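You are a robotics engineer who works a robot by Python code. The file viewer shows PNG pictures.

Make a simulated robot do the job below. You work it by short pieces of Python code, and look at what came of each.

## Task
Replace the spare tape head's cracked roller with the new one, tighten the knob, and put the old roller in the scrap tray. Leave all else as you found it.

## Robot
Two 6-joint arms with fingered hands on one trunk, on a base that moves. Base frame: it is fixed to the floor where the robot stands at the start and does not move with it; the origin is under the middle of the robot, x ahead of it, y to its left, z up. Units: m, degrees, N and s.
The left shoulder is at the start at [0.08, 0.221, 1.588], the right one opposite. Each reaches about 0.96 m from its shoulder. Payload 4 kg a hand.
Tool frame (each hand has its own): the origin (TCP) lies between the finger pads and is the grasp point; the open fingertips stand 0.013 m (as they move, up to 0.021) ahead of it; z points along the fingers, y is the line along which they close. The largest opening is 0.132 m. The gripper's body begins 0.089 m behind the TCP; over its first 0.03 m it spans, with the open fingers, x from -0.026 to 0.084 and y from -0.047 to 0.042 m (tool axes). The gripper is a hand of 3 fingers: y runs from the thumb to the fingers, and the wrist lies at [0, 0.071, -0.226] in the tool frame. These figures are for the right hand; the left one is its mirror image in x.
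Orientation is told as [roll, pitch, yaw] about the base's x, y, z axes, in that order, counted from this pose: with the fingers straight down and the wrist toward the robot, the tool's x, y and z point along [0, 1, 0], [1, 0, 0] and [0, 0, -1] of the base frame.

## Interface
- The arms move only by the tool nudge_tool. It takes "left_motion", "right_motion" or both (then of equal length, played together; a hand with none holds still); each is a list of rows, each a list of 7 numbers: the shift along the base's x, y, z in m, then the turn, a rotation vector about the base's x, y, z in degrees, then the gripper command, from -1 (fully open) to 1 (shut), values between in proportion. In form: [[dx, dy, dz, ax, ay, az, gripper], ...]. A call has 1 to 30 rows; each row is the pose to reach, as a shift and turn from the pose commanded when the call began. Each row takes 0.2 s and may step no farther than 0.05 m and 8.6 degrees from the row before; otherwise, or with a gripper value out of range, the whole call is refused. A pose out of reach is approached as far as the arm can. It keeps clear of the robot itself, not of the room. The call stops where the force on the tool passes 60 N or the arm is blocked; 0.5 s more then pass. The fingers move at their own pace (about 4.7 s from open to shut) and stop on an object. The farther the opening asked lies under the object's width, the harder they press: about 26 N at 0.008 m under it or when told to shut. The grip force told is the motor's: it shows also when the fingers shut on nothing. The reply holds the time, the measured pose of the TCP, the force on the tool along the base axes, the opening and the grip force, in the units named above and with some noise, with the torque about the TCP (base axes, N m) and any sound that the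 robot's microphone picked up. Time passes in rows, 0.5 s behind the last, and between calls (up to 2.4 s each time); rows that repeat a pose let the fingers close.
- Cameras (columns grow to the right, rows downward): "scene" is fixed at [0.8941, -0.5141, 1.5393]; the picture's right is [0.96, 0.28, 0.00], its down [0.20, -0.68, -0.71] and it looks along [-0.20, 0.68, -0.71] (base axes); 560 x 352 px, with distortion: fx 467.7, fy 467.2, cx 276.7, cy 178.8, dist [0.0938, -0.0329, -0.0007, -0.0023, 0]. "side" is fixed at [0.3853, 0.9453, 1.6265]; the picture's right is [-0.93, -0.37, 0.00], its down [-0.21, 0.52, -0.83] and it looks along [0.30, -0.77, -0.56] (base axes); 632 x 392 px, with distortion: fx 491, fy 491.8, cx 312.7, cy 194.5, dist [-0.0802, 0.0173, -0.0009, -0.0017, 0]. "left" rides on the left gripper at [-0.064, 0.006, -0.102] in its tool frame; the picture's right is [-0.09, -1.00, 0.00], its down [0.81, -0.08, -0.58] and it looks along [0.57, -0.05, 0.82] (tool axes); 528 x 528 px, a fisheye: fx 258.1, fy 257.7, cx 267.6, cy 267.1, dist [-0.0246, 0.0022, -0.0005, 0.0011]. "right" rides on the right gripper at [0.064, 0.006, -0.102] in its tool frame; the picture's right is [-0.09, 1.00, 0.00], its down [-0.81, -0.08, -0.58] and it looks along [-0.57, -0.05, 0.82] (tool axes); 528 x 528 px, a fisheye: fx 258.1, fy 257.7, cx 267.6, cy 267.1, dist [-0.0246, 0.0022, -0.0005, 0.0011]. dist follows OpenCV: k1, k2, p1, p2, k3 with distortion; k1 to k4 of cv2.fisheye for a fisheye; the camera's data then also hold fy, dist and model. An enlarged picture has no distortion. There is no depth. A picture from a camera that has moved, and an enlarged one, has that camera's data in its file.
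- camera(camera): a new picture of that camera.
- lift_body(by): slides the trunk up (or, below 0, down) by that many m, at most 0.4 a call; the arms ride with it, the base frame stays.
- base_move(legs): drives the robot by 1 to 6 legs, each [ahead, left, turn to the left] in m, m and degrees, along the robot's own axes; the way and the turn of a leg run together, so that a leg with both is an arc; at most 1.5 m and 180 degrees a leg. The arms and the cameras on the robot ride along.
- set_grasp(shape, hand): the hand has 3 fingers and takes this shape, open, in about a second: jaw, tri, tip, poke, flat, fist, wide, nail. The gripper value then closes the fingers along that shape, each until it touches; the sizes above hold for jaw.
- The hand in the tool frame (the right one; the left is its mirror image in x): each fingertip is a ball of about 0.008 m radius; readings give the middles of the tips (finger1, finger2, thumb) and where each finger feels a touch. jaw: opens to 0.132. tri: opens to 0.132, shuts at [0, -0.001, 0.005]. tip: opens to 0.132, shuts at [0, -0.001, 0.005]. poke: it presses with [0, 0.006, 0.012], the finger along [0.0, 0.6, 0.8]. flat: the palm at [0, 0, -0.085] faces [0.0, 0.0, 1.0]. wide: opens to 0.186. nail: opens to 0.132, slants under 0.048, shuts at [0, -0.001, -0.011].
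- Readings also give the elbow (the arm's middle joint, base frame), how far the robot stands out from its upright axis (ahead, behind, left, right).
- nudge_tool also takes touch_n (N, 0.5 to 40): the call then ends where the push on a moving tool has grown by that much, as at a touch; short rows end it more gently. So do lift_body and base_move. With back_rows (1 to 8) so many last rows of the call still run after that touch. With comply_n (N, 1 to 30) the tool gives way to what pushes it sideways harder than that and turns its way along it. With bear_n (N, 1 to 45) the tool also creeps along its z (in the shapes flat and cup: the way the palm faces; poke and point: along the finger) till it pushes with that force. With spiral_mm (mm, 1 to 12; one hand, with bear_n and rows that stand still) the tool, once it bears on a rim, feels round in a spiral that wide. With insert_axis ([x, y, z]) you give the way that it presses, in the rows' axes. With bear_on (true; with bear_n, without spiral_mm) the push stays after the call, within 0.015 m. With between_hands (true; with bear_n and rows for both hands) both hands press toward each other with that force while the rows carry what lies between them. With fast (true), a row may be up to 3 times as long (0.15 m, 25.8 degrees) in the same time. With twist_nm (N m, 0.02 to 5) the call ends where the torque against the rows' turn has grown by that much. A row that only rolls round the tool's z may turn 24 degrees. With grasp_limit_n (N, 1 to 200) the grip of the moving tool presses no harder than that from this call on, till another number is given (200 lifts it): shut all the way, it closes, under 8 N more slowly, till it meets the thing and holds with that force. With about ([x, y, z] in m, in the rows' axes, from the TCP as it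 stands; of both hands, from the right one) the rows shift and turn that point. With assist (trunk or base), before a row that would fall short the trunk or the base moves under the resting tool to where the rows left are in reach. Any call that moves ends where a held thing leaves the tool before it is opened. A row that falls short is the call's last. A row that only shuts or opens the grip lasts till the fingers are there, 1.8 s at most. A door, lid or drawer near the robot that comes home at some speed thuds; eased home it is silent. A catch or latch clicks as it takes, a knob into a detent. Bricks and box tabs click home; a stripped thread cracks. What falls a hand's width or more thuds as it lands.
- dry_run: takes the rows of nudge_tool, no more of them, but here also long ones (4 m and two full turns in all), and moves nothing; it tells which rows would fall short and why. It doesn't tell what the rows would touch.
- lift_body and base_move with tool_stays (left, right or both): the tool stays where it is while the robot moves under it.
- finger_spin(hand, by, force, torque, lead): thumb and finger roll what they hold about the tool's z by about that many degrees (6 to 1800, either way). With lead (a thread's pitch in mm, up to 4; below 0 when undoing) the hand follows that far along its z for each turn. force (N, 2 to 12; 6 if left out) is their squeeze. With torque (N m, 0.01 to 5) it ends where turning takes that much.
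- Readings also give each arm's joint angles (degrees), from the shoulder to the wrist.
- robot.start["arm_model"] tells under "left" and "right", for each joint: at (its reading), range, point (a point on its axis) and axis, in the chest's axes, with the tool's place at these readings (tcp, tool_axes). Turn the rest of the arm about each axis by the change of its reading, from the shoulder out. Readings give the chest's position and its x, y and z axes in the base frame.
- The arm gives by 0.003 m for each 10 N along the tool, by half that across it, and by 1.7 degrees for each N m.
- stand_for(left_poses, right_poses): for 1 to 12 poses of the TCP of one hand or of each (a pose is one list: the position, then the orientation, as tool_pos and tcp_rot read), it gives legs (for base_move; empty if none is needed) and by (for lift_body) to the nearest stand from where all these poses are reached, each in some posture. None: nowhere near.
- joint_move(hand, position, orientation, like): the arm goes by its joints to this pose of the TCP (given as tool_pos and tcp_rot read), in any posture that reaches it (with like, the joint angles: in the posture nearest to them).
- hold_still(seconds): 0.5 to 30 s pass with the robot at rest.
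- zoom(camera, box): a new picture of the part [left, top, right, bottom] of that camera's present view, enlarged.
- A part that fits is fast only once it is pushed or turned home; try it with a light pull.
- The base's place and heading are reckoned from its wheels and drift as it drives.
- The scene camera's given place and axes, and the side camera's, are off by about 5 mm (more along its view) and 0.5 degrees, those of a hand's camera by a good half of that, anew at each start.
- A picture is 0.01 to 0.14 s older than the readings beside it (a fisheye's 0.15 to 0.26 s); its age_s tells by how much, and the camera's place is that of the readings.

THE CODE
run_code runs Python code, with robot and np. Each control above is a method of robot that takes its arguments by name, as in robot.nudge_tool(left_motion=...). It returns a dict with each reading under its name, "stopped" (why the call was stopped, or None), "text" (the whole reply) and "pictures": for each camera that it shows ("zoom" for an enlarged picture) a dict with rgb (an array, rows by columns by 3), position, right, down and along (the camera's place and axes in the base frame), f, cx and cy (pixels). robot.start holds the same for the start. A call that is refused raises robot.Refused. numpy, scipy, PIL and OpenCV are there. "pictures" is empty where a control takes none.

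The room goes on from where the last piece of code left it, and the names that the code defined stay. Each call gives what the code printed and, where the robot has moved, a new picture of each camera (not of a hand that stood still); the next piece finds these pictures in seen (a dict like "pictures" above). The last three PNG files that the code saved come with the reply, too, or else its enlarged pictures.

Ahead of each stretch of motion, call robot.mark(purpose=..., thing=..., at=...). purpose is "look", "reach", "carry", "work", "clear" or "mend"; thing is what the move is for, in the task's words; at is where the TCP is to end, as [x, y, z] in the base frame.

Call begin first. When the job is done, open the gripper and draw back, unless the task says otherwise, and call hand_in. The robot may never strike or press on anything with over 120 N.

Request:
begin()

```text
The code runs in /workdir/runs/start0.
time_s: 0.0
left_tool_pos: [0.6476, 0.2174, 1.0223]
left_tcp_rot: [0.1, 0.2, 0.0]
left_force: [-0.1, 0.4, -0.2]
left_torque: [0.03, 0.01, 0.0]
left_finger_gap: 0.1319
left_grip_force: 0.0
left_shape: jaw
left_fingertips: [[-0.012, 0.0738, 0.0048], [0.0121, 0.0737, 0.0061], [0.0002, -0.0748, 0.0035]]
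left_joint angles: [-0.4, 50.3, 0.0, 24.5, 0.2, -114.6, 0.4]
left_elbow: [0.3933, 0.2188, 1.3776]
right_tool_pos: [0.6243, -0.2002, 0.9983]
right_tcp_rot: [0.0, 0.1, 0.0]
right_force: [-0.7, -0.5, -0.1]
right_torque: [0.0, 0.01, -0.02]
right_finger_gap: 0.1321
right_grip_force: 0.1
right_shape: jaw
right_fingertips: [[0.0116, 0.0737, 0.0045], [-0.0123, 0.0742, 0.0052], [-0.0003, -0.0752, 0.0038]]
right_joint angles: [-2.0, 44.1, 0.0, 32.2, 1.4, -116.1, 2.1]
right_elbow: [0.3674, -0.2103, 1.3425]
trunk travel left (down, up): [-0.84, 0.0]
robot x, y, heading: [-0.0014, 0.0004, -0.3]
stands out: [0.773, 0.29, 0.293, 0.295]
chest position: [0.0053, -0.0005, 1.587]
chest axes: [[1.0, 0.0, -0.0039], [0.0, 1.0, 0.0], [0.0039, 0.0, 1.0]]
at 0 s; pictures: scene, right, left, side
```

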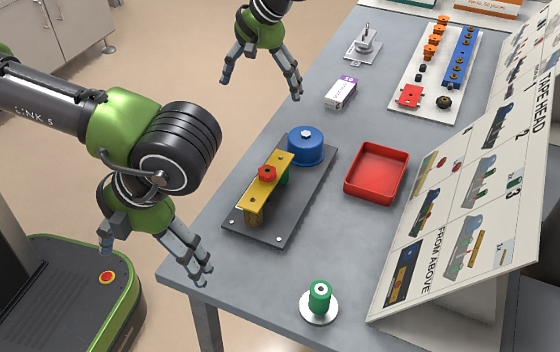

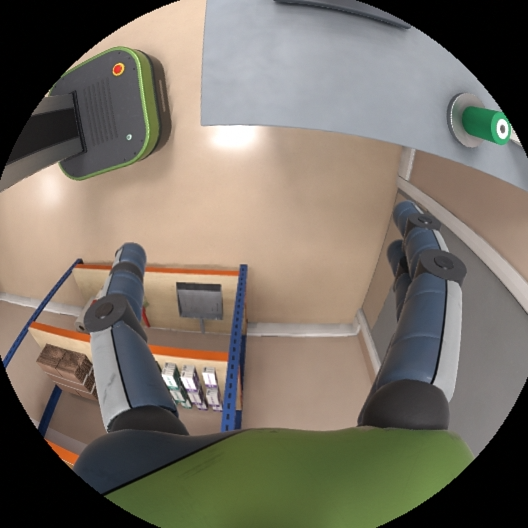

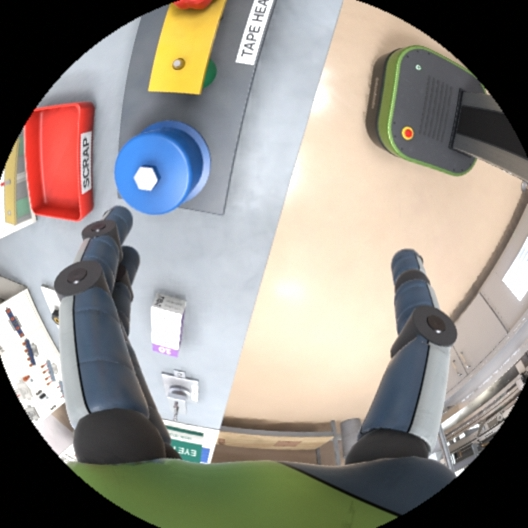

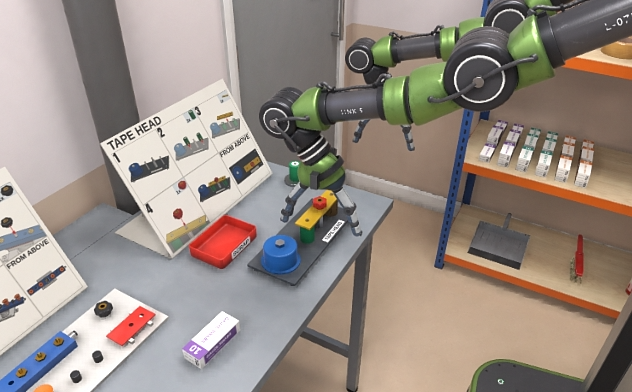

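```python
from PIL import Image
def sv(p,name):
    Image.fromarray(p['rgb']).save(name)
def zm(cam,box,name=None):
    r=robot.zoom(camera=cam,box=box)
    p=r['pictures']['zoom']
    if name: sv(p,name)
    return p
z1=zm('side',[95,70,285,260],'a.png')
z2=zm('scene',[210,115,350,255],'b.png')
z3=zm('side',[240,170,360,290],'c.png')
print({k:(v if k!='rgb' else v.shape) for k,v in z1.items()})
print(robot.start.keys())
print(robot.start['arm_model'])
```

```text
{'position': array([0.3853, 0.9453, 1.6265]), 'right': array([-0.9296, -0.3684,  0.    ]), 'down': array([-0.2078,  0.5244, -0.8257]), 'along': array([ 0.3042, -0.7676, -0.5641]), 'f': 990.8, 'cx': 567.3, 'cy': 255.1, 'age_s': 0.051, 'rgb': (389, 632, 3)}
dict_keys(['stopped', 'text', 'time_s', 'left_tool_pos', 'left_tcp_rot', 'left_force', 'left_torque', 'left_finger_gap', 'left_grip_force', 'left_shape', 'left_fingertips', 'left_joint angles', 'left_elbow', 'right_tool_pos', 'right_tcp_rot', 'right_force', 'right_torque', 'right_finger_gap', 'right_grip_force', 'right_shape', 'right_fingertips', 'right_joint angles', 'right_elbow', 'trunk travel left (down, up)', 'robot x, y, heading', 'stands out', 'chest position', 'chest axes', 'pictures', 'arm_model'])
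{'left': {'at': [-0.36, 50.32, 0.0, 24.46, 0.25, -114.65, 0.38], 'range': [[-107.0, 107.0], [-66.0, 124.0], [0.0, 0.0], [2.0, 147.0], [-164.0, 164.0], [-115.0, 115.0], [-172.0, 172.0]], 'point': [[0.0734, 0.2208, 0.1041], [0.0738, 0.2208, 0.0004], [0.1607, 0.2202, -0.0711], [0.3875, 0.2188, -0.2086], [0.4834, 0.2182, -0.2735], [0.708, 0.2168, -0.3337], [0.6633, 0.2168, -0.3876]], 'axis': [[-0.0039, 0.0, 1.0], [-0.0063, -1.0, -0.0001], [0.0, 0.0, 0.0], [-0.0063, -1.0, -0.0001], [-0.9659, 0.006, 0.2587], [-0.0051, -1.0, 0.0041], [0.638, -0.0001, 0.77]], 'slides': [False, False, False, False, False, False, False], 'tcp': [0.6387, 0.2168, -0.5598], 'tool_axes': [[0.0, 1.0, 0.0001], [1.0, 0.0, 0.0062], [0.0062, 0.0001, -1.0]]}, 'right': {'at': [-1.97, 44.06, 0.0, 32.16, 1.4, -116.13, 2.13], 'range': [[-107.0, 107.0], [-66.0, 124.0], [0.0, 0.0], [2.0, 147.0], [-164.0, 164.0], [-115.0, 115.0], [-172.0, 172.0]], 'point': [[0.0734, -0.2209, 0.104], [0.0738, -0.2209, 0.0004], [0.1523, -0.2182, -0.0801], [0.3627, -0.211, -0.2415], [0.4601, -0.2077, -0.3041], [0.6861, -0.1999, -0.3585], [0.6413, -0.1999, -0.4124]], 'axis': [[0.0039, 0.0, -1.0], [0.0343, -0.9994, 0.0001], [0.0, 0.0, 0.0], [0.0343, -0.9994, 0.0001], [0.9716, 0.0334, -0.2343], [0.0286, -0.9993, -0.0237], [-0.6388, 0.0, -0.7694]], 'slides': [False, False, False, False, False, False, False], 'tcp': [0.6165, -0.1999, -0.5845], 'tool_axes': [[0.0, 1.0, 0.0], [1.0, 0.0, 0.0052], [0.0052, 0.0, -1.0]]}}
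at 0 s; pictures: a.png, b.png, c.png
```

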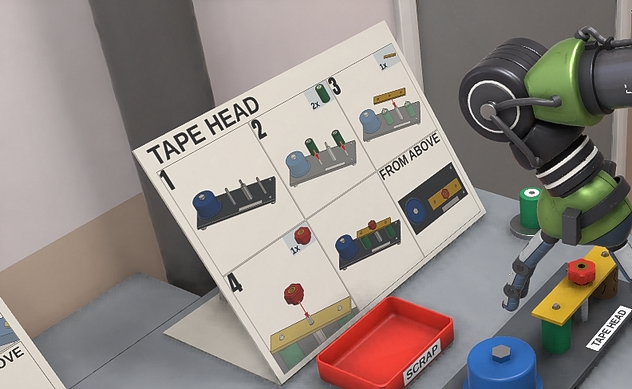

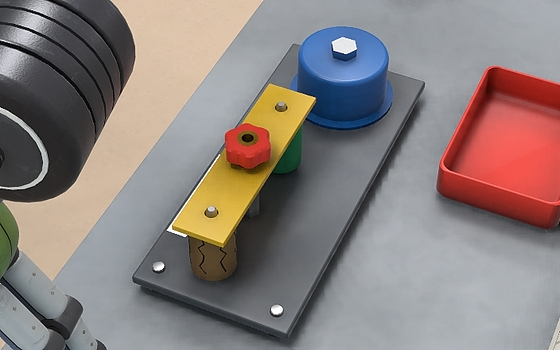

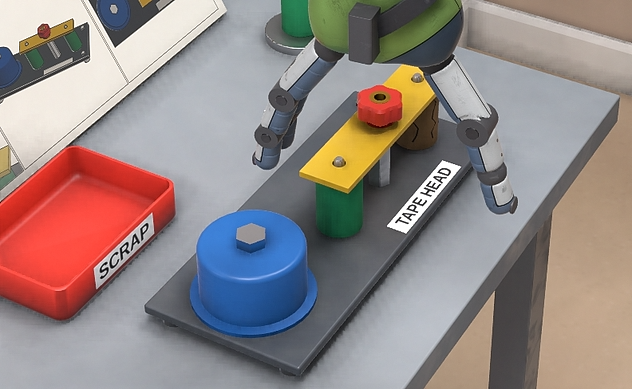

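```python
z1=zm('side',[110,120,215,195],'a.png')
z2=zm('side',[185,85,275,185],'b.png')
z3=zm('side',[140,170,245,255],'c.png')
```

```text
at 0 s; pictures: a.png, b.png, c.png
```

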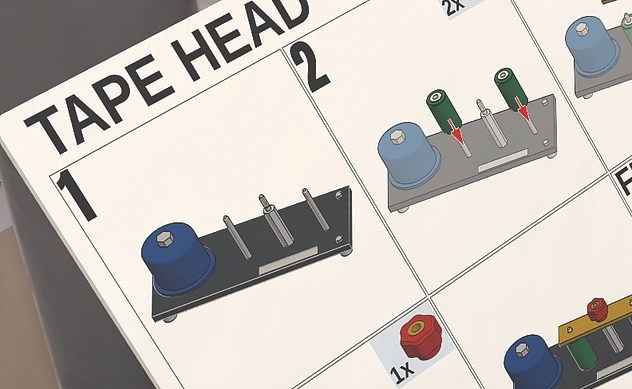

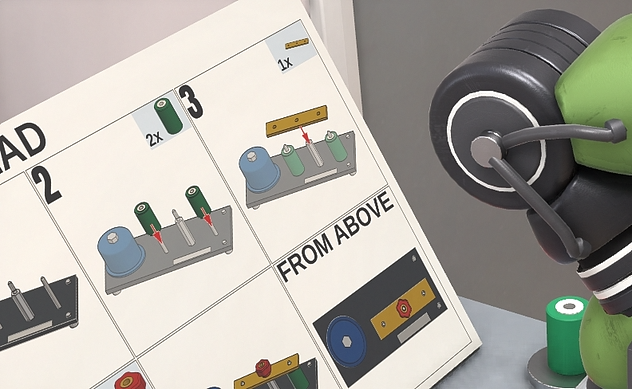

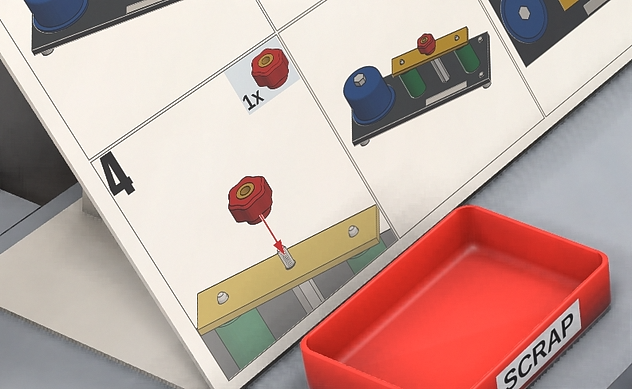

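```python
s1=zm('scene',[235,150,305,230],'a.png')
s2=zm('scene',[285,270,355,330],'b.png')
s3=zm('side',[285,180,355,250],'c.png')
```

```text
at 0 s; pictures: a.png, b.png, c.png
```

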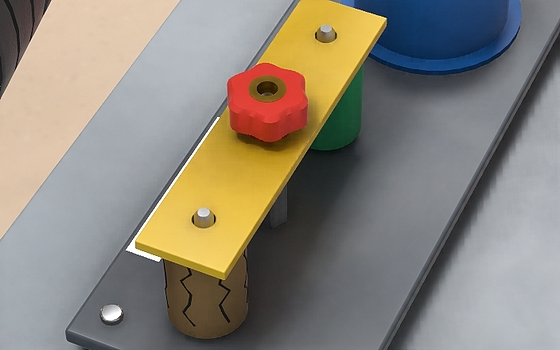

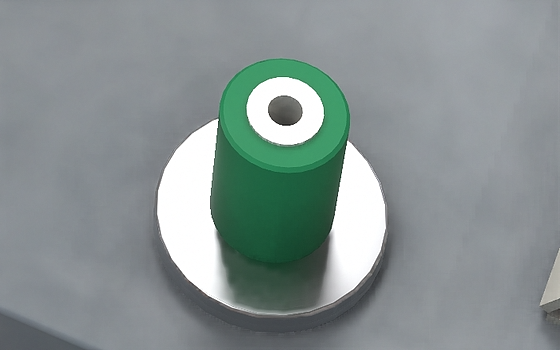

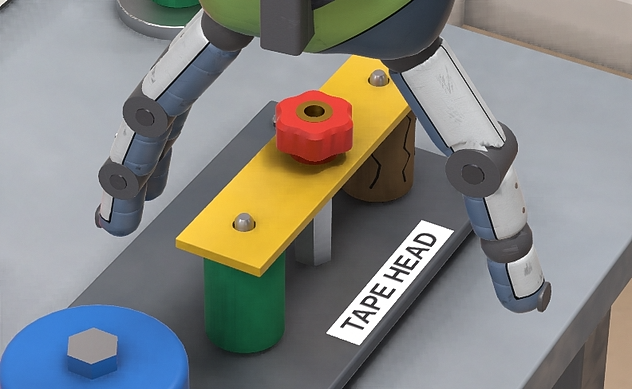

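```python
import cv2
np.set_printoptions(precision=4,suppress=True,linewidth=150)
def ray(p,u,v):
    f=p['f']; fy=p.get('fy',f)
    K=np.array([[f,0,p['cx']],[0,fy,p['cy']],[0,0,1.]])
    pt=np.array([[[u,v]]],float)
    if 'dist' in p and p['dist'] is not None:
        d=np.array(p['dist'],float)
        if len(d)==4: x,y=cv2.fisheye.undistortPoints(pt,K,d)[0,0]
        else: x,y=cv2.undistortPoints(pt,K,d)[0,0]
    else:
        x,y=(u-p['cx'])/f,(v-p['cy'])/fy
    d=x*np.array(p['right'])+y*np.array(p['down'])+np.array(p['along'])
    return np.array(p['position'],float),d/np.linalg.norm(d)
def proj(p,X):
    X=np.atleast_2d(np.array(X,float))-np.array(p['position'])
    R=np.array([p['right'],p['down'],p['along']])
    c=X@R.T
    f=p['f']; fy=p.get('fy',f)
    K=np.array([[f,0,p['cx']],[0,fy,p['cy']],[0,0,1.]])
    if 'dist' in p and p['dist'] is not None:
        d=np.array(p['dist'],float)
        if len(d)==4: uv=cv2.fisheye.projectPoints(c.reshape(-1,1,3),np.zeros(3),np.zeros(3),K,d)[0]
        else: uv=cv2.projectPoints(c.reshape(-1,1,3),np.zeros(3),np.zeros(3),K,d)[0]
        return uv.reshape(-1,2)
    return np.c_[f*c[:,0]/c[:,2]+p['cx'],fy*c[:,1]/c[:,2]+p['cy']]
def tri(*obs):
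    A=np.zeros((3,3));b=np.zeros(3);rs=[]
    for p,u,v in obs:
        o,d=ray(p,u,v);M=np.eye(3)-np.outer(d,d);A+=M;b+=M@o;rs.append((o,M))
    X=np.linalg.solve(A,b)
    return X,[round(float(np.linalg.norm(M@(X-o))),4) for o,M in rs]
def onz(p,u,v,z):
    o,d=ray(p,u,v);return o+d*(z-o[2])/d[2]
print('knob',tri((s1,267,89),(s3,314,110.5)))
print('pinG',tri((s1,326,29),(s3,244,218)))
print('pinB',tri((s1,204,212),(s3,379,74)))
print('plate corner',tri((s1,387,18),(s3,176,239)))
P0=robot.start['pictures']
print({k:(v if k!='rgb' else v.shape) for k,v in P0['left'].items()})
print({k:(v if k!='rgb' else v.shape) for k,v in P0['scene'].items()})
s4=zm('side',[270,150,320,190],'a.png')
l1=zm('left',[110,0,280,130],'b.png')
r1=zm('right',[430,70,528,170],'c.png')
```

```text
knob (array([0.7159, 0.0548, 0.962 ]), [0.0042, 0.0042])
pinG (array([0.7239, 0.1146, 0.9446]), [0.0041, 0.0041])
pinB (array([ 0.7074, -0.0032,  0.9464]), [0.004, 0.004])
plate corner (array([0.7463, 0.1333, 0.9405]), [0.0042, 0.0042])
{'position': array([0.6515, 0.1514, 1.1228]), 'right': array([-0.9957, -0.093 ,  0.0012]), 'down': array([-0.0754,  0.8143,  0.5755]), 'along': array([-0.0544,  0.5729, -0.8179]), 'f': 258.1, 'cx': 267.6, 'cy': 267.1, 'fy': 257.7, 'dist': array([-0.0246,  0.0022, -0.0005,  0.0011]), 'model': 'fisheye', 'age_s': 0.218, 'rgb': (528, 528, 3)}
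{'position': array([ 0.8941, -0.5141,  1.5393]), 'right': array([0.9605, 0.2783, 0.    ]), 'down': array([ 0.1973, -0.6808, -0.7054]), 'along': array([-0.1963,  0.6775, -0.7088]), 'f': 467.7, 'cx': 276.7, 'cy': 178.8, 'fy': 467.2, 'dist': array([ 0.0938, -0.0329, -0.0007, -0.0023,  0.    ]), 'model': 'radial', 'age_s': 0.033, 'rgb': (352, 560, 3)}
at 0 s; pictures: a.png, b.png, c.png
```

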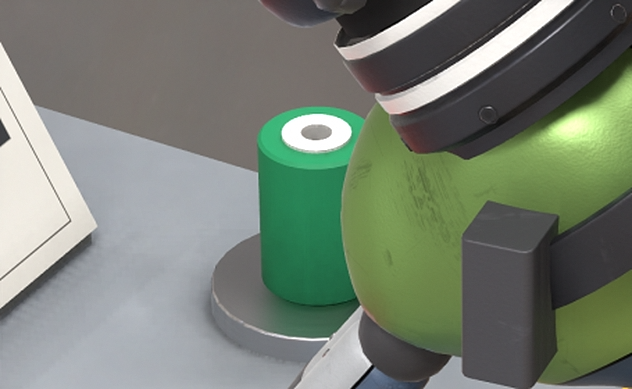

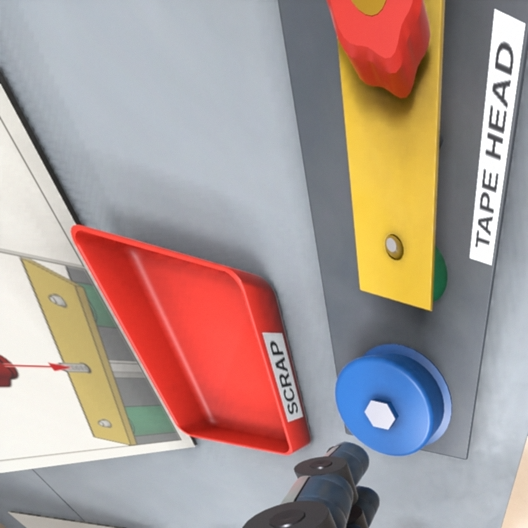

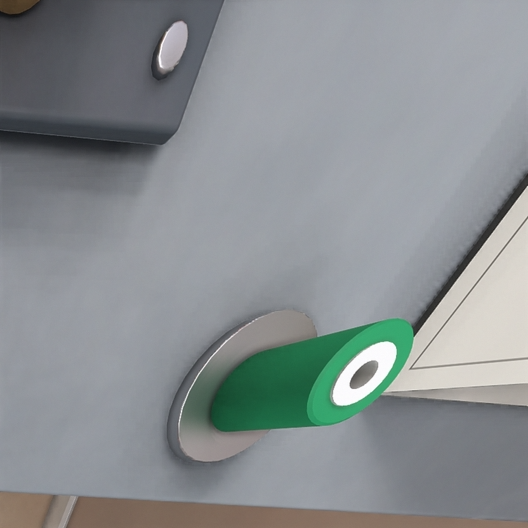

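```python
l2=zm('left',[140,10,240,110],'a.png')
l3=zm('left',[105,110,235,230],'b.png')
r2=zm('right',[260,0,420,60],'c.png')
```

```text
at 0 s; pictures: a.png, b.png, c.png
```

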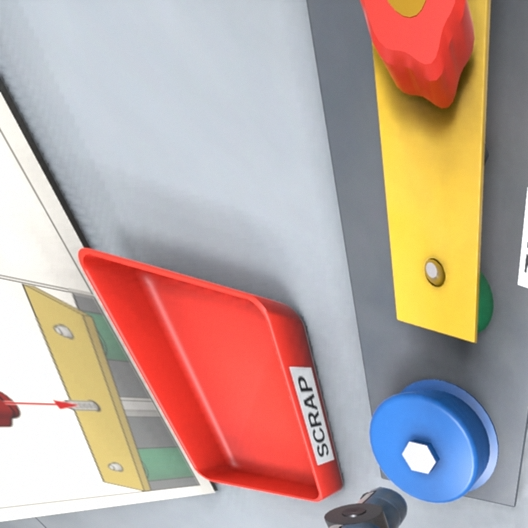

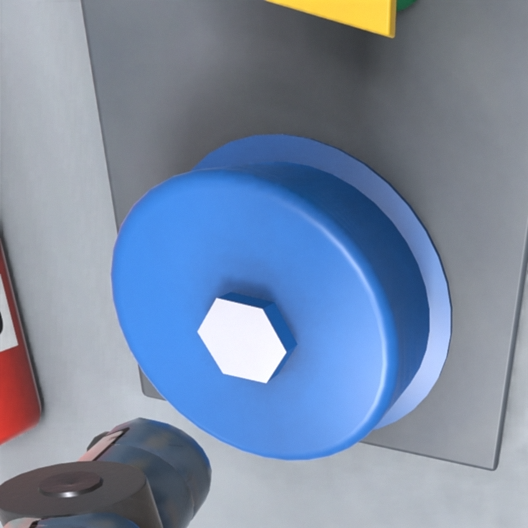

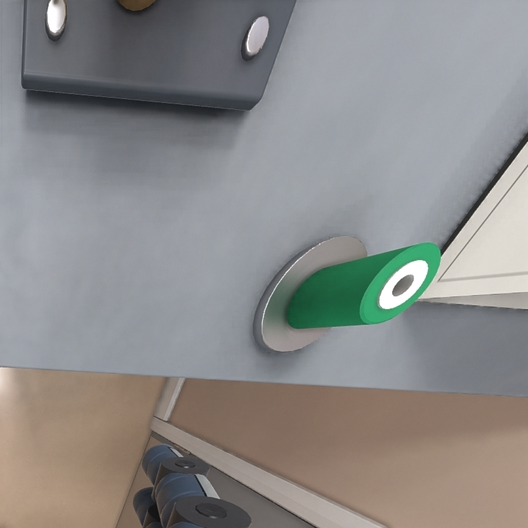

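```python
s5=zm('scene',[265,115,355,175],'a.png')
s6=zm('scene',[150,200,300,290],'b.png')
s7=zm('side',[240,225,340,290],'c.png')
```

```text
at 0 s; pictures: a.png, b.png, c.png
```

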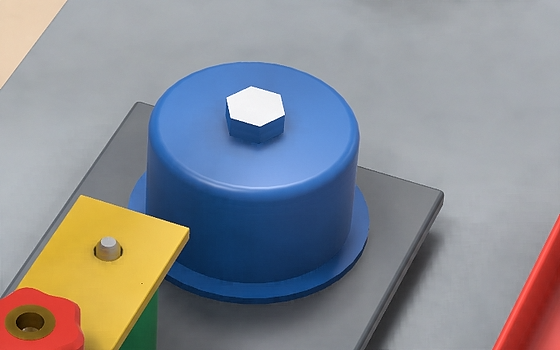

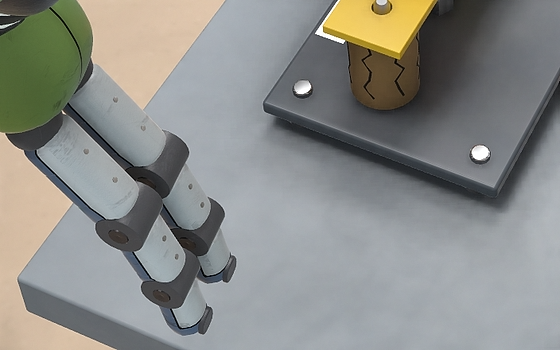

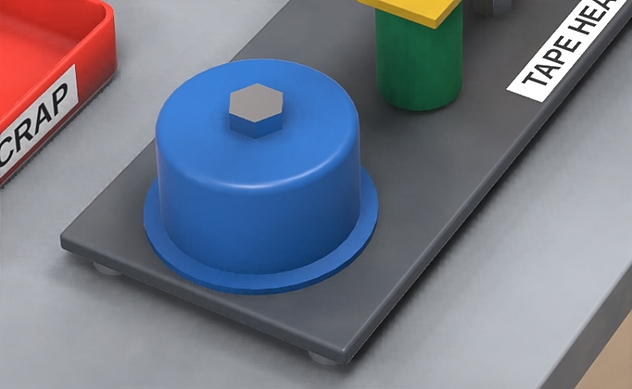

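```python
from scipy.optimize import least_squares
from scipy.spatial.transform import Rotation as Rot
s8=zm('side',[350,170,410,220],'a.png')
obs={
'knob':[('scene',s1,267,89),('side',s3,314,110.5)],
'pinG':[('scene',s1,326,29),('side',s3,244,217),('left',l2,432,270)],
'pinB':[('scene',s1,204,212),('side',s3,379,73.5)],
'pc_far_G':[('scene',s1,387,18),('side',s3,176,239),('left',l2,397,320)],
'pc_near_G':[('scene',s5,81,195),('side',s3,260,269),('left',l2,475,342)],
'hex':[('scene',s5,255.5,105.5),('side',s7,256,103),('left',l3,242,340)],
'bp_far_L':[('scene',s5,443,191),('side',s7,61,236)],
'bp_near_L':[('scene',s5,137,101),('side',s7,346,353),('left',l3,496,468)],
'riv_near':[('scene',s6,302.5,87.5),('right',r2,56,15)],
'riv_far':[('scene',s6,480.5,153),('right',r2,257,35)],
'new':[('scene',s2,285,110.5),('side',s4,316,132),('right',r1,364,374)],
'bp_near_R':[('scene',s6,264,103),('right',r2,23,78)],
'bp_far_R':[('scene',s6,497,188),('right',r2,260,98)],
'tabc':[('scene',s6,19,277),('right',P0['right'],201.5,124.5)],
}
cams=['scene','side','left','right']
def adj(p,c):
    q=dict(p);R=Rot.from_rotvec(c[3:]).as_matrix()
    q['position']=np.array(p['position'])+c[:3]
    for k in('right','down','along'):q[k]=R@np.array(p[k])
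    return q
def bundle(obs):
    names=list(obs)
    X0=np.array([tri(*[o[1:] for o in obs[n]])[0] for n in names])
    def res(x):
        C=x[:24].reshape(4,6);X=x[24:].reshape(-1,3);r=[]
        for i,c in enumerate(cams):
            s=1 if i<2 else .55
            r+=list(C[i,:3]/(0.004*s));r+=list(C[i,3:]/np.radians(0.4*s))
        for n,Xn in zip(names,X):
            for c,p,u,v in obs[n]:
                o,d=ray(adj(p,C[cams.index(c)]),u,v)
                r+=list(np.cross(d,Xn-o)/(0.0008 if n.startswith(('bp','tab')) else 0.0004))
        return np.array(r)
    s=least_squares(res,np.r_[np.zeros(24),X0.ravel()],x_scale=1e-3)
    return s.x[:24].reshape(4,6),dict(zip(names,s.x[24:].reshape(-1,3))),s
C,X,s=bundle(obs)
print(s.cost);print(C[:,:3],np.degrees(C[:,3:]))
for k,v in X.items():print(k,v)
```

```text
5.692827678972183
[[-0.0005 -0.002   0.002 ]
 [-0.0007 -0.0021 -0.0017]
 [ 0.0001  0.0017 -0.0022]
 [ 0.0002 -0.0005  0.0022]] [[ 0.0075 -0.119   0.2243]
 [ 0.3111  0.3758 -0.3625]
 [ 0.0616  0.0504  0.0304]
 [-0.0056 -0.054  -0.0195]]
knob [0.708  0.0586 0.9557]
pinG [0.7162 0.1179 0.9391]
pinB [0.6993 0.0002 0.9394]
pc_far_G [0.7388 0.137  0.935 ]
pc_near_G [0.6995 0.1424 0.9349]
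hex [0.744  0.2078 0.9322]
bp_far_L [0.8082 0.2452 0.8771]
bp_near_L [0.6864 0.2622 0.8775]
riv_near [ 0.6623 -0.0158  0.8826]
riv_far [ 0.7557 -0.0285  0.8814]
new [ 0.8509 -0.1283  0.9183]
bp_near_R [ 0.6467 -0.028   0.8795]
bp_far_R [ 0.7678 -0.0435  0.8775]
tabc [ 0.57   -0.1409  0.8612]
at 0 s; pictures: a.png
```

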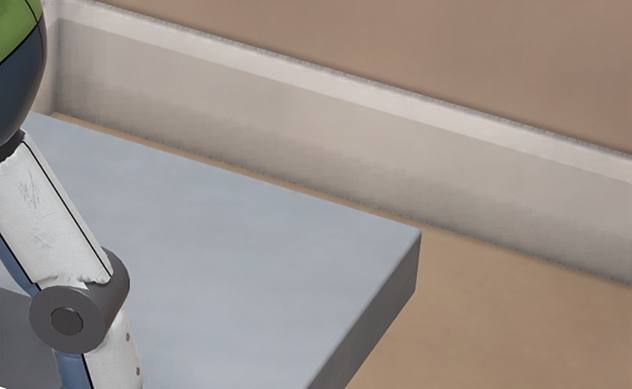

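```python
obs['tabc'].append(('side',s8,421,230))
C,X,s=bundle(obs)
print(s.cost);print(C[:,:3],np.degrees(C[:,3:]))
for k,v in X.items():print(k,v)
SC=lambda p:adj(p,C[0]); SI=lambda p:adj(p,C[1])
zp=X['pc_far_G'][2]
print('plate near B',onz(SC(s1),135,241,zp),'far B',onz(SC(s1),225,273,zp))
zk=X['knob'][2]
print('knob l/r',onz(SC(s1),227,85,zk-.003),onz(SC(s1),307,102,zk-.003))
print('knob side l/r',onz(SI(s3),275,108,zk-.003),onz(SI(s3),353,115,zk-.003))
zn=X['new'][2]
print('new l/r',onz(SC(s2),219,112,zn-.002),onz(SC(s2),350,116,zn-.002))
print('new hole',onz(SC(s2),268,110,zn),onz(SC(s2),303,111,zn))
for z in (0.86,0.865,0.87,0.875): print(z,'disk',onz(SC(s2),271,214,z),'roller bottom front',onz(SC(s2),270,264,z), 'disk l/r',onz(SC(s2),156,210,z),onz(SC(s2),387,218,z))
print('hole',onz(SC(s1),191.5,218,zp),onz(SC(s1),216,219,zp))
print('pin',onz(SC(s1),195,218,zp),onz(SC(s1),213,219,zp))
print('old roller bottom', onz(SC(s1),168,305,.879),onz(SC(s1),248,307,.879),onz(SC(s1),208,338,.879))
# top-down orthophoto
def ortho(p,z,x0=.5,x1=1.15,y0=-.3,y1=.6,res=.001):
    xs=np.arange(x1,x0,-res);ys=np.arange(y1,y0,-res)
    YY,XX=np.meshgrid(ys,xs)
    uv=proj(p,np.c_[XX.ravel(),YY.ravel(),np.full(XX.size,z)]).astype(np.float32)
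    im=cv2.remap(p['rgb'],uv[:,0].reshape(XX.shape),uv[:,1].reshape(XX.shape),cv2.INTER_LINEAR)
    for x in np.arange(np.ceil(x0*10)/10,x1,.1):
        r=int((x1-x)/res);cv2.line(im,(0,r),(im.shape[1],r),(255,255,0),1);cv2.putText(im,'%.1f'%x,(2,r-2),0,.4,(255,255,0))
    for y in np.arange(np.ceil(y0*10)/10,y1,.1):
        c=int((y1-y)/res);cv2.line(im,(c,0),(c,im.shape[0]),(255,255,0),1);cv2.putText(im,'%.1f'%y,(c+2,12),0,.4,(255,255,0))
    return im
Image.fromarray(ortho(SC(P0['scene']),.863)).save('a.png')
Image.fromarray(ortho(SI(P0['side']),.863)).save('b.png')
s9=zm('scene',[330,130,430,215],'c.png')
```

```text
5.91919038306633
[[ 0.0001 -0.0023  0.0026]
 [-0.001  -0.0028 -0.002 ]
 [ 0.0003  0.0019 -0.0024]
 [-0.     -0.0004  0.0022]] [[-0.0123 -0.0869  0.216 ]
 [ 0.3495  0.331  -0.3609]
 [ 0.0678  0.0452  0.0228]
 [-0.0069 -0.0425 -0.0311]]
knob [0.7081 0.0588 0.9554]
pinG [0.7163 0.1181 0.9389]
pinB [0.6995 0.0004 0.9391]
pc_far_G [0.739  0.1372 0.9348]
pc_near_G [0.6997 0.1426 0.9347]
hex [0.7442 0.208  0.9321]
bp_far_L [0.8085 0.2453 0.877 ]
bp_near_L [0.6866 0.2624 0.8774]
riv_near [ 0.6621 -0.0153  0.8817]
riv_far [ 0.7558 -0.0281  0.8807]
new [ 0.8511 -0.1282  0.9178]
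bp_near_R [ 0.6465 -0.0275  0.8786]
bp_far_R [ 0.7679 -0.0432  0.8768]
tabc [ 0.5695 -0.1408  0.8605]
plate near B [ 0.677  -0.0184  0.9348] far B [ 0.7163 -0.0242  0.9348]
knob l/r [0.6905 0.0593 0.9524] [0.7251 0.0591 0.9524]
knob side l/r [0.7257 0.0593 0.9524] [0.6931 0.0519 0.9524]
new l/r [ 0.8346 -0.1323  0.9158] [ 0.8674 -0.1238  0.9158]
new hole [ 0.8468 -0.1293  0.9178] [ 0.8555 -0.1271  0.9178]
0.86 disk [ 0.8504 -0.1251  0.86  ] roller bottom front [ 0.8535 -0.1398  0.86  ] disk l/r [ 0.8199 -0.1328  0.86  ] [ 0.8812 -0.1173  0.86  ]
0.865 disk [ 0.8508 -0.1279  0.865 ] roller bottom front [ 0.8538 -0.1426  0.865 ] disk l/r [ 0.8205 -0.1356  0.865 ] [ 0.8813 -0.1202  0.865 ]
0.87 disk [ 0.8511 -0.1308  0.87  ] roller bottom front [ 0.8541 -0.1453  0.87  ] disk l/r [ 0.821  -0.1384  0.87  ] [ 0.8814 -0.1231  0.87  ]
0.875 disk [ 0.8514 -0.1337  0.875 ] roller bottom front [ 0.8544 -0.1481  0.875 ] disk l/r [ 0.8216 -0.1412  0.875 ] [ 0.8815 -0.1261  0.875 ]
hole [ 0.6945 -0.0004  0.9348] [0.704  0.0019 0.9348]
pin [0.6958 0.     0.9348] [0.7029 0.0015 0.9348]
old roller bottom [ 0.6825 -0.0025  0.879 ] [0.715 0.006 0.879] [ 0.7042 -0.0146  0.879 ]
at 0 s; pictures: a.png, b.png, c.png
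```

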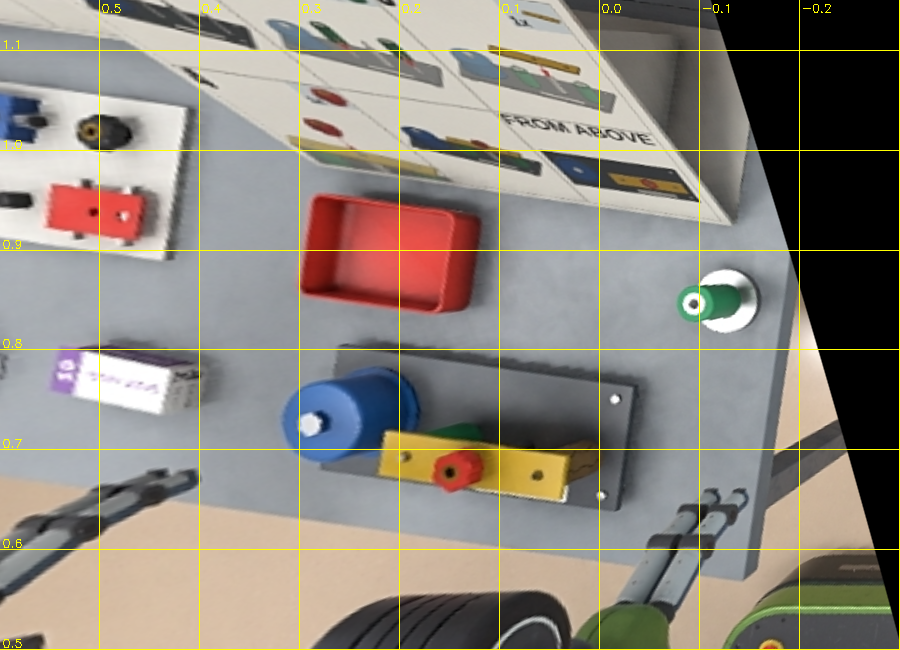

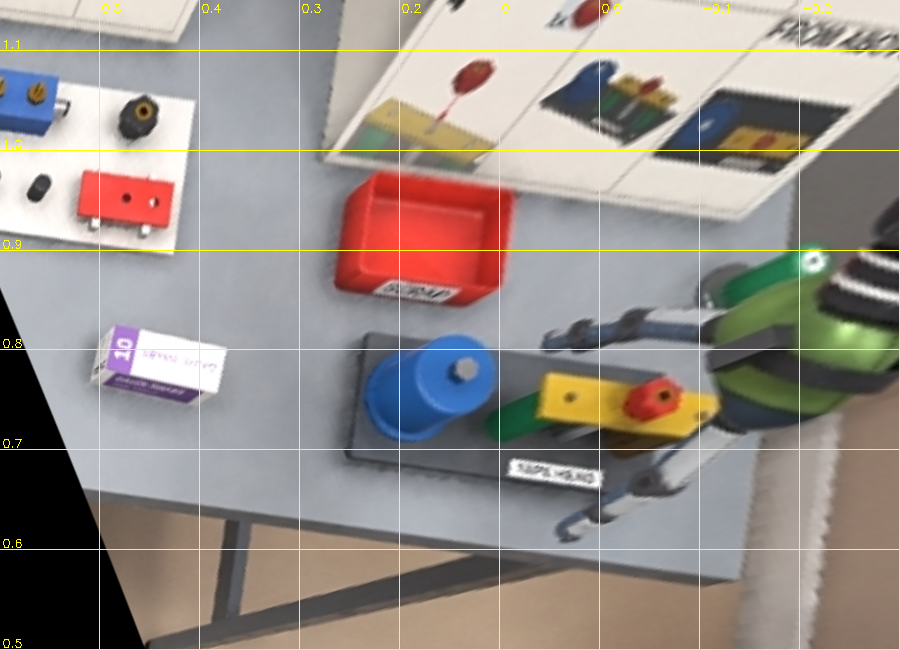

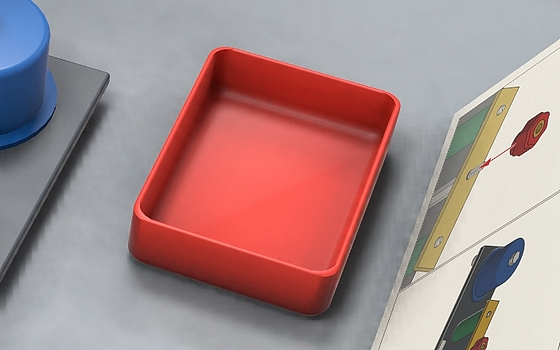

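```python
AM=robot.start['arm_model']
R0=np.array([[0,1,0],[1,0,0],[0,0,-1.]]).T
def Rtool(rpy): return Rot.from_euler('xyz',rpy,degrees=True).as_matrix()@R0
def fk(hand,q,cp,ca):
    m=AM[hand];R=np.eye(3);t=np.zeros(3);pts=[]
    for i in range(7):
        a=np.array(m['axis'][i]);p=np.array(m['point'][i]);pts.append(R@p+t)
        if np.linalg.norm(a)<.5: continue
        Ri=Rot.from_rotvec(a/np.linalg.norm(a)*np.radians(q[i]-m['at'][i])).as_matrix()
        t=t+R@(p-Ri@p);R=R@Ri
    A=np.array(ca).T
    return cp+A@(R@np.array(m['tcp'])+t),A@R@np.array(m['tool_axes']).T,[cp+A@p for p in pts]
def ik(hand,pos,rpy,cp,ca,q0=None):
    m=AM[hand];idx=[0,1,3,4,5,6];rg=np.array(m['range'])[idx]
    q0=np.array(m['at'] if q0 is None else q0,float)
    Rt=Rtool(rpy)
    def f(x):
        q=np.zeros(7);q[idx]=x;p,R,_=fk(hand,q,cp,ca)
        return np.r_[p-pos,0.3*Rot.from_matrix(R@Rt.T).as_rotvec()]
    lo=rg[:,0].copy();hi=rg[:,1].copy();lo[4]=-170;hi[4]=170
    s=least_squares(f,np.clip(q0[idx],lo+.1,hi-.1),bounds=(lo,hi))
    q=np.zeros(7);q[idx]=s.x
    return q,np.linalg.norm(s.fun)
cp=np.array(robot.start['chest position']);ca=robot.start['chest axes']
print(fk('left',robot.start['left_joint angles'],cp,ca)[0])
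T={'knob':[.708,.059,.96],'old':[.6995,0,.92],'oldup':[.6995,0,1.0],'tray':[.9,.17,.91],'new':[.851,-.128,.91],'newup':[.851,-.128,1.0]}
for dx,dz in((0,0),(0.1,0),(0.2,0),(0.1,-.15),(0,-.25)):
  print('stand',dx,dz)
  for n,p in T.items():
    out=[]
    for yaw in(-8,-50,-98,-140):
        q,e=ik('right',np.array(p),[0,0,yaw],cp+[dx,0,dz],ca)
        out.append('%d:%s%s'%(yaw,np.round(q[[0,1,3,4,5,6]]).astype(int),'' if e<1e-3 else ' X%.3f'%e))
    print('  ',n,*out)
print('card top', tri((SC(P0['scene']),537,261),(SI(P0['side']),222,79)))
```

```text
[0.6421 0.2161 1.0246]
stand 0 0
   knob -8:[-21  55  12  18 -91  26] X0.104 -50:[-19  54  12  37 -76  56] X0.078 -98:[-19  52  12  47 -50  90] X0.040 -140:[-22  51  12  27 -25 142] X0.016
   old -8:[-17  52  12  16 -90  21] X0.101 -50:[-15  50  12  36 -76  51] X0.078 -98:[-14  48  12  49 -50  83] X0.041 -140:[-17  47  12  36 -25 129] X0.016
   oldup -8:[-17  57  12  16 -98  23] X0.069 -50:[-14  56  12  35 -84  55] X0.044 -98:[-14  54  12  45 -58  90] X0.004 -140:[-17  38  43  20 -45 148]
   tray -8:[-24  57  12  20 -76  25] X0.285 -50:[-22  55  12  40 -61  53] X0.262 -98:[-23  54  12  53 -37  85] X0.229 -140:[-25  53  12  34 -15 135] X0.212
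   new -8:[ -6  54  12   9 -85  11] X0.193 -50:[ -3  53  12  31 -75  42] X0.176 -98:[ -3  52  12  48 -52  73] X0.141 -140:[ -4  50  12  48 -27 108] X0.115
   newup -8:[ -6  60  12   9 -93  12] X0.159 -50:[ -3  59  12  31 -82  45] X0.140 -98:[ -2  57  12  45 -59  79] X0.102 -140:[ -4  56  12  39 -34 118] X0.073
stand 0.1 0
   knob -8:[-24  52  12  20 -95  28] X0.039 -50:[-22  51  12  38 -79  59] X0.013 -98:[-22  32  46  39 -62 106] -140:[-26  25  58  12 -45 160]
   old -8:[-20  49  12  17 -93  24] X0.037 -50:[-17  47  12  37 -79  53] X0.013 -98:[-17  29  45  41 -62  98] -140:[-21  21  57  19 -42 151]
   oldup -8:[ -20   54   12   18 -102   26] X0.002 -50:[-16  37  45  37 -98  67] -98:[-17  25  66  37 -75 109] -140:[-21  18  75  15 -56 156]
   tray -8:[-26  55  12  21 -79  27] X0.217 -50:[-25  53  12  40 -64  56] X0.192 -98:[-25  52  12  51 -38  88] X0.158 -140:[-28  51  12  27 -16 145] X0.141
   new -8:[ -7  52  12   9 -90  12] X0.122 -50:[ -4  51  12  31 -79  43] X0.104 -98:[ -3  49  12  47 -56  74] X0.069 -140:[ -5  47  12  46 -30 110] X0.041
   newup -8:[ -6  58  12   9 -99  13] X0.086 -50:[ -3  57  12  31 -88  47] X0.067 -98:[ -2  55  12  44 -64  81] X0.028 -140:[ -4  48  24  33 -43 126]
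stand 0.2 0
   knob -8:[ -28   34   43   24 -109   38] -50:[-26  24  59  39 -94  75] -98:[-27  14  74  35 -67 117] -140:[-32  10  80   7 -50 170]
   old -8:[ -23   29   44   21 -108   32] -50:[-20  20  58  37 -94  67] -98:[-20  10  73  38 -67 108] -140:[-26   5  80  13 -46 160]
   oldup -8:[ -23   25   65   24 -123   39] -50:[ -20   18   76   39 -106   77] -98:[-20   9  88  35 -78 117] -140:[-26   4  94  11 -59 163]
   tray -8:[-29  53  12  23 -82  30] X0.153 -50:[-28  51  12  41 -66  59] X0.127 -98:[-28  49  12  50 -39  92] X0.091 -140:[-32  49  12  18 -16 156] X0.075
   new -8:[ -7  49  12  10 -93  13] X0.055 -50:[ -4  48  12  31 -83  43] X0.037 -98:[ -2  45  12  47 -59  75] -140:[ -5  27  47  32 -44 128]
   newup -8:[  -7   55   12   10 -104   15] X0.016 -50:[ -4  48  25  31 -98  51] -98:[ -2  31  56  40 -81  96] -140:[ -5  22  69  25 -60 139]
stand 0.1 -0.15
   knob -8:[ -24   51   37   24 -122   39] -50:[ -22   41   57   40 -108   81] -98:[-22  30  75  34 -84 123] -140:[-26  25  83   9 -70 166]
   old -8:[ -20   44   45   21 -123   34] -50:[ -16   35   60   39 -109   75] -98:[-17  25  77  36 -84 117] -140:[-21  19  86  13 -67 160]
   oldup -8:[ -20   43   59   25 -136   41] -50:[ -16   36   71   42 -119   84] -98:[-17  27  87  36 -94 124] -140:[-21  22  95  13 -79 163]
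   tray -8:[-26  64  12  21 -92  31] X0.165 -50:[-24  63  12  39 -75  63] X0.137 -98:[-25  62  12  43 -48 100] X0.097 -140:[-28  61  12  16 -28 156] X0.077
   new -8:[  -6   62   12   10 -105   14] X0.066 -50:[ -3  61  12  31 -93  49] X0.046 -98:[ -2  60  12  42 -69  85] X0.006 -140:[ -4  42  46  26 -57 136]
   newup -8:[  -6   68   12   10 -114   16] X0.043 -50:[  -3   68   12   32 -102   54] X0.022 -98:[ -2  52  43  39 -87 101] -140:[ -4  42  62  23 -71 143]
stand 0 -0.25
   knob -8:[ -21   73   12   21 -115   33] X0.034 -50:[-19  72  12  37 -99  69] X0.005 -98:[-19  51  55  35 -86 121] -140:[-22  44  67  12 -73 163]
   old -8:[ -17   69   12   18 -115   28] X0.020 -50:[ -14   60   29   37 -106   69] -98:[-14  44  61  37 -88 116] -140:[-17  38  73  15 -73 158]
   oldup -8:[ -17   75   12   19 -122   30] X0.008 -50:[ -14   60   43   40 -117   78] -98:[-14  48  67  37 -96 122] -140:[-17  42  79  14 -83 160]
   tray -8:[-23  72  12  20 -94  30] X0.213 -50:[-22  71  12  38 -77  64] X0.184 -98:[-22  69  12  41 -51 102] X0.144 -140:[-24  69  12  17 -32 154] X0.122
   new -8:[  -6   71   12   10 -108   14] X0.117 -50:[ -3  70  12  31 -96  52] X0.096 -98:[ -2  69  12  41 -71  89] X0.054 -140:[ -4  68  12  30 -48 130] X0.022
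   newup -8:[  -6   77   12   10 -115   16] X0.104 -50:[  -3   76   12   32 -102   56] X0.082 -98:[ -2  76  12  40 -78  94] X0.039 -140:[ -4  75  12  27 -56 135] X0.006
card top (array([ 1.0756, -0.1557,  1.122 ]), [0.0002, 0.0002])
at 0 s; pictures: none, as the robot has not moved
```

```python
LE=lambda p:adj(p,C[2]); RI=lambda p:adj(p,C[3])
es=tri((SC(P0['scene']),106.5,277),(RI(P0['right']),118,69.5),(LE(P0['left']),408,133))
print('estop',es)
ze=es[0][2]
for z in (ze-.02,ze-.1,0.05):
    print(z,'front',onz(RI(P0['right']),160,110,z),onz(RI(P0['right']),170,110,z),onz(LE(P0['left']),368,105,z),onz(SC(P0['scene']),145,295,z))
print('leg foot',onz(SI(P0['side']),352,390,0))
zm('side',[260,230,632,392],'a.png');zm('scene',[0,200,260,352],'b.png');zm('right',[60,20,240,190],'c.png')
print(robot.stand_for(right_poses=[[.6995,0,.92,0,0,-60],[.6995,0,1.0,0,0,-60],[.9,.17,.91,0,0,-100],[.851,-.128,.91,0,0,-60]],left_poses=[[.708,.059,.94,0,0,-8],[.708,.059,.98,0,0,-8]])['text'])
```

```text
estop (array([0.1512, 0.1328, 0.2638]), [0.0025, 0.0012, 0.0037])
0.24382254124499467 front [ 0.2774 -0.0684  0.2438] [ 0.3131 -0.078   0.2438] [0.3191 0.0736 0.2438] [0.2843 0.1178 0.2438]
0.16382254124499465 front [ 0.2444 -0.0621  0.1638] [ 0.2834 -0.0726  0.1638] [0.2887 0.0663 0.1638] [0.2467 0.1569 0.1638]
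0.05 front [ 0.1975 -0.0532  0.05  ] [ 0.2412 -0.0649  0.05  ] [0.2455 0.056  0.05  ] [0.1932 0.2125 0.05  ]
leg foot [ 0.629  -0.1053  0.    ]
legs: None
by: None
at 0 s; pictures: scene, side, a.png, b.png, c.png
```

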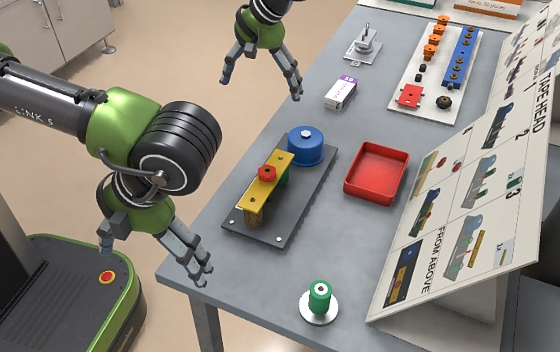

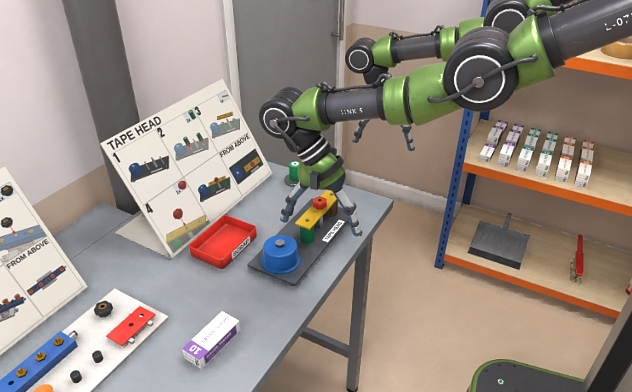

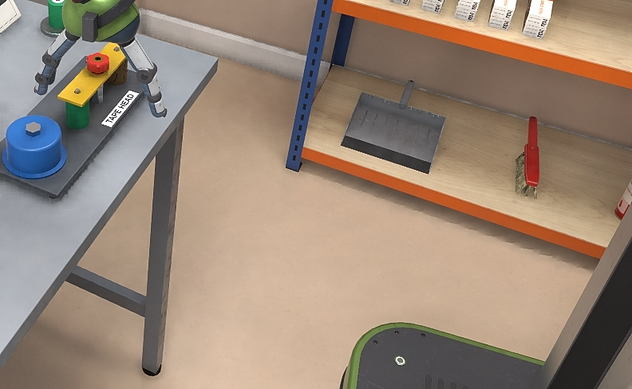

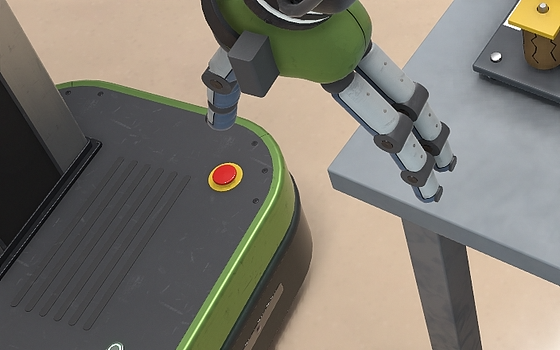

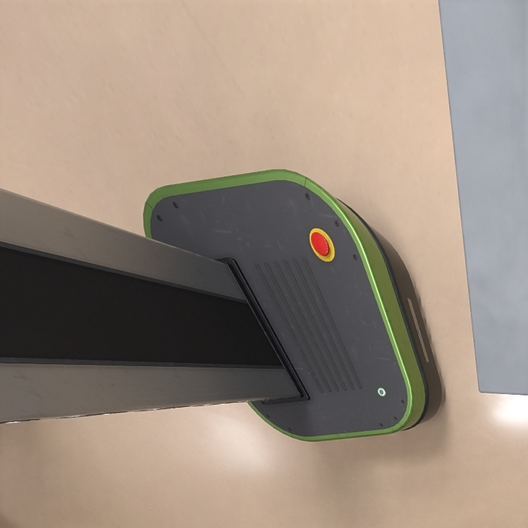

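```python
def stand(x,y,h,dz):
    Rz=Rot.from_euler('z',h,degrees=True).as_matrix()
    return Rz@(cp+[0.005,0,-0.002])+[x,y,dz],(Rz@np.array(ca).T).T
def marg(q,e):
    if e>1e-3: return -e*1000
    return min(q[3]-20,115-abs(q[5]),172-abs(q[6]),abs(q[5])-15)
import itertools,time
t0=time.time();res=[]
for x,y,h,dz in itertools.product((0.2,0.24,0.28),(0.04,0.1,0.16),(0,10,20),(0,-.06)):
    c,a=stand(x,y,h,dz)
    ml=min(marg(*ik('left',np.array(p),[0,0,-8],c,a)) for p in([.708,.059,.94],[.708,.059,.985]))
    best=(-999,0)
    for yaw in(-80,-100,-120):
        m=min(marg(*ik('right',np.array(p),[0,0,yaw],c,a,[-15,20,0,70,35,-65,110])) for p in([.9,.16,.905],[.851,-.128,.91],[.7,0,1.02],[.7,-.095,.88]))
        best=max(best,(m,yaw))
    res.append((min(ml,best[0]),x,y,h,dz,ml,*best))
res.sort(reverse=True)
for r in res[:20]:print(np.round(r,2))
print(time.time()-t0)
```

```text
[  -2.84    0.28    0.16   10.      0.     -2.84   32.42 -120.  ]
[  -4.11    0.24    0.16    0.      0.     -4.11   -2.77 -120.  ]
[  -4.51    0.28    0.1    20.      0.     -4.51   34.58 -120.  ]
[  -4.54    0.24    0.04   20.      0.     -4.54   22.62 -120.  ]
[  -5.06    0.24    0.1    10.      0.     -5.06   14.24 -120.  ]
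[  -6.1     0.2     0.16   10.     -0.06   -6.1    23.47 -120.  ]
[  -6.93    0.28    0.16    0.      0.     -6.93   23.16 -120.  ]
[  -8.2     0.24    0.16   20.     -0.06   -8.2    20.88 -120.  ]
[  -8.87    0.28    0.1    10.      0.     -8.87   30.57 -120.  ]
[  -8.99    0.28    0.16   20.     -0.06   -8.99   21.26 -120.  ]
[  -9.28    0.24    0.16   10.      0.     -9.28   24.25 -120.  ]
[  -9.63    0.24    0.16   10.     -0.06   -9.63   23.36 -120.  ]
[  -9.75    0.28    0.04   20.      0.     -9.75   30.27 -100.  ]
[  -9.91    0.2     0.04   20.     -0.06   -9.91   27.4  -120.  ]
[ -10.13    0.24    0.04   10.      0.    -10.13   -5.46 -120.  ]
[ -10.66    0.24    0.1    20.     -0.06  -10.66   27.63 -120.  ]
[ -10.91    0.2     0.16    0.     -0.06  -10.91   -1.5  -120.  ]
[ -11.25    0.2     0.1    10.     -0.06  -11.25   19.06 -120.  ]
[ -11.35    0.28    0.16   20.      0.    -11.35   29.7  -120.  ]
[ -11.63    0.2     0.1    20.     -0.06  -11.63   26.73 -120.  ]
7.818590879440308
at 0 s; pictures: none, as the robot has not moved
```

```python
res=[]
for x,y,h,dz in itertools.product((0.2,0.24,0.27),(0.0,0.06,0.12),(0,),(0,-.08,-.16)):
    c,a=stand(x,y,h,dz)
    L=[ik('left',np.array(p),[0,0,-188],c,a,[-30,10,0,80,-15,-55,-150]) for p in([.708,.059,.94],[.708,.059,1.02])]
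    ml=min(marg(*l) for l in L)
    out=[]
    for yaw in(-98,-110,-125):
        out.append(min(marg(*ik('right',np.array(p),[0,0,yaw],c,a,[-15,20,0,70,35,-65,110])) for p in([.9,.16,.905],[.851,-.128,.91],[.7,0,1.02],[.7,-.095,.88],[.708,.059,1.0])))
    print(x,y,dz,round(ml),np.round(L[0][0]),np.round(out))
```

```text
0.2 0.0 0 9 [ -23.    1.    0.   88.  -13.  -50. -160.] [-86. -79. -73.]
0.2 0.0 -0.08 6 [ -23.    1.    0.  101.  -11.  -64. -163.] [-48. -41. -33.]
0.2 0.0 -0.16 4 [ -23.    3.    0.  112.  -10.  -77. -166.] [-18.  -9.  -1.]
0.2 0.06 0 17 [ -31.    5.    0.   83.  -19.  -52. -150.] [-68. -60. -52.]
0.2 0.06 -0.08 13 [ -31.    5.    0.   97.  -16.  -65. -155.] [-29. -21. -12.]
0.2 0.06 -0.16 10 [ -31.    7.    0.  107.  -15.  -77. -159.] [ 0. 14. 18.]
0.2 0.12 0 24 [ -37.   11.    0.   76.  -23.  -53. -142.] [-53. -44. -36.]
0.2 0.12 -0.08 20 [ -37.   10.    0.   90.  -20.  -65. -148.] [-14.  -5.   6.]
0.2 0.12 -0.16 16 [ -37.   12.    0.  101.  -19.  -78. -152.] [ 4. 10. 16.]
0.24 0.0 0 11 [ -26.   -5.    0.   94.  -14.  -52. -157.] [-61. -54. -47.]
0.24 0.0 -0.08 8 [ -26.   -5.    0.  107.  -13.  -64. -161.] [-22. -14.  -7.]
0.24 0.0 -0.16 5 [ -26.   -2.    0.  118.  -12.  -78. -164.] [12. 17. 10.]
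0.24 0.06 0 20 [ -34.   -0.    0.   89.  -20.  -54. -147.] [-41. -34. -26.]
0.24 0.06 -0.08 16 [ -34.   -0.    0.  103.  -18.  -66. -152.] [-2.  8. 17.]
0.24 0.06 -0.16 12 [ -34.    2.    0.  113.  -17.  -79. -156.] [ 8. 13. 16.]
0.24 0.12 0 27 [ -41.    6.    0.   82.  -25.  -55. -139.] [-26. -18.  -9.]
0.24 0.12 -0.08 22 [ -41.    5.    0.   96.  -22.  -68. -145.] [13. 20. 28.]
0.24 0.12 -0.16 18 [ -41.    8.    0.  107.  -21.  -80. -150.] [ 3.  9. 15.]
0.27 0.0 0 14 [ -28.   -9.    0.   98.  -16.  -52. -154.] [-42. -35. -29.]
0.27 0.0 -0.08 10 [ -28.   -9.    0.  111.  -14.  -65. -158.] [-3.  7. 11.]
0.27 0.0 -0.16 7 [ -28.   -6.    0.  122.  -13.  -78. -162.] [12. 17.  8.]
0.27 0.06 0 22 [ -37.   -4.    0.   93.  -22.  -55. -144.] [-22. -15.  -7.]
0.27 0.06 -0.08 18 [ -37.   -4.    0.  107.  -20.  -67. -150.] [19. 25. 18.]
0.27 0.06 -0.16 14 [ -37.   -1.    0.  117.  -18.  -80. -154.] [ 7. 13. 14.]
0.27 0.12 0 30 [ -44.    2.    0.   87.  -26.  -57. -136.] [-6.  1. 13.]
0.27 0.12 -0.08 24 [ -44.    2.    0.  100.  -24.  -69. -142.] [13. 20. 26.]
0.27 0.12 -0.16 19 [ -44.    5.    0.  111.  -22.  -82. -148.] [ 2.  8. 15.]
at 0 s; pictures: none, as the robot has not moved
```

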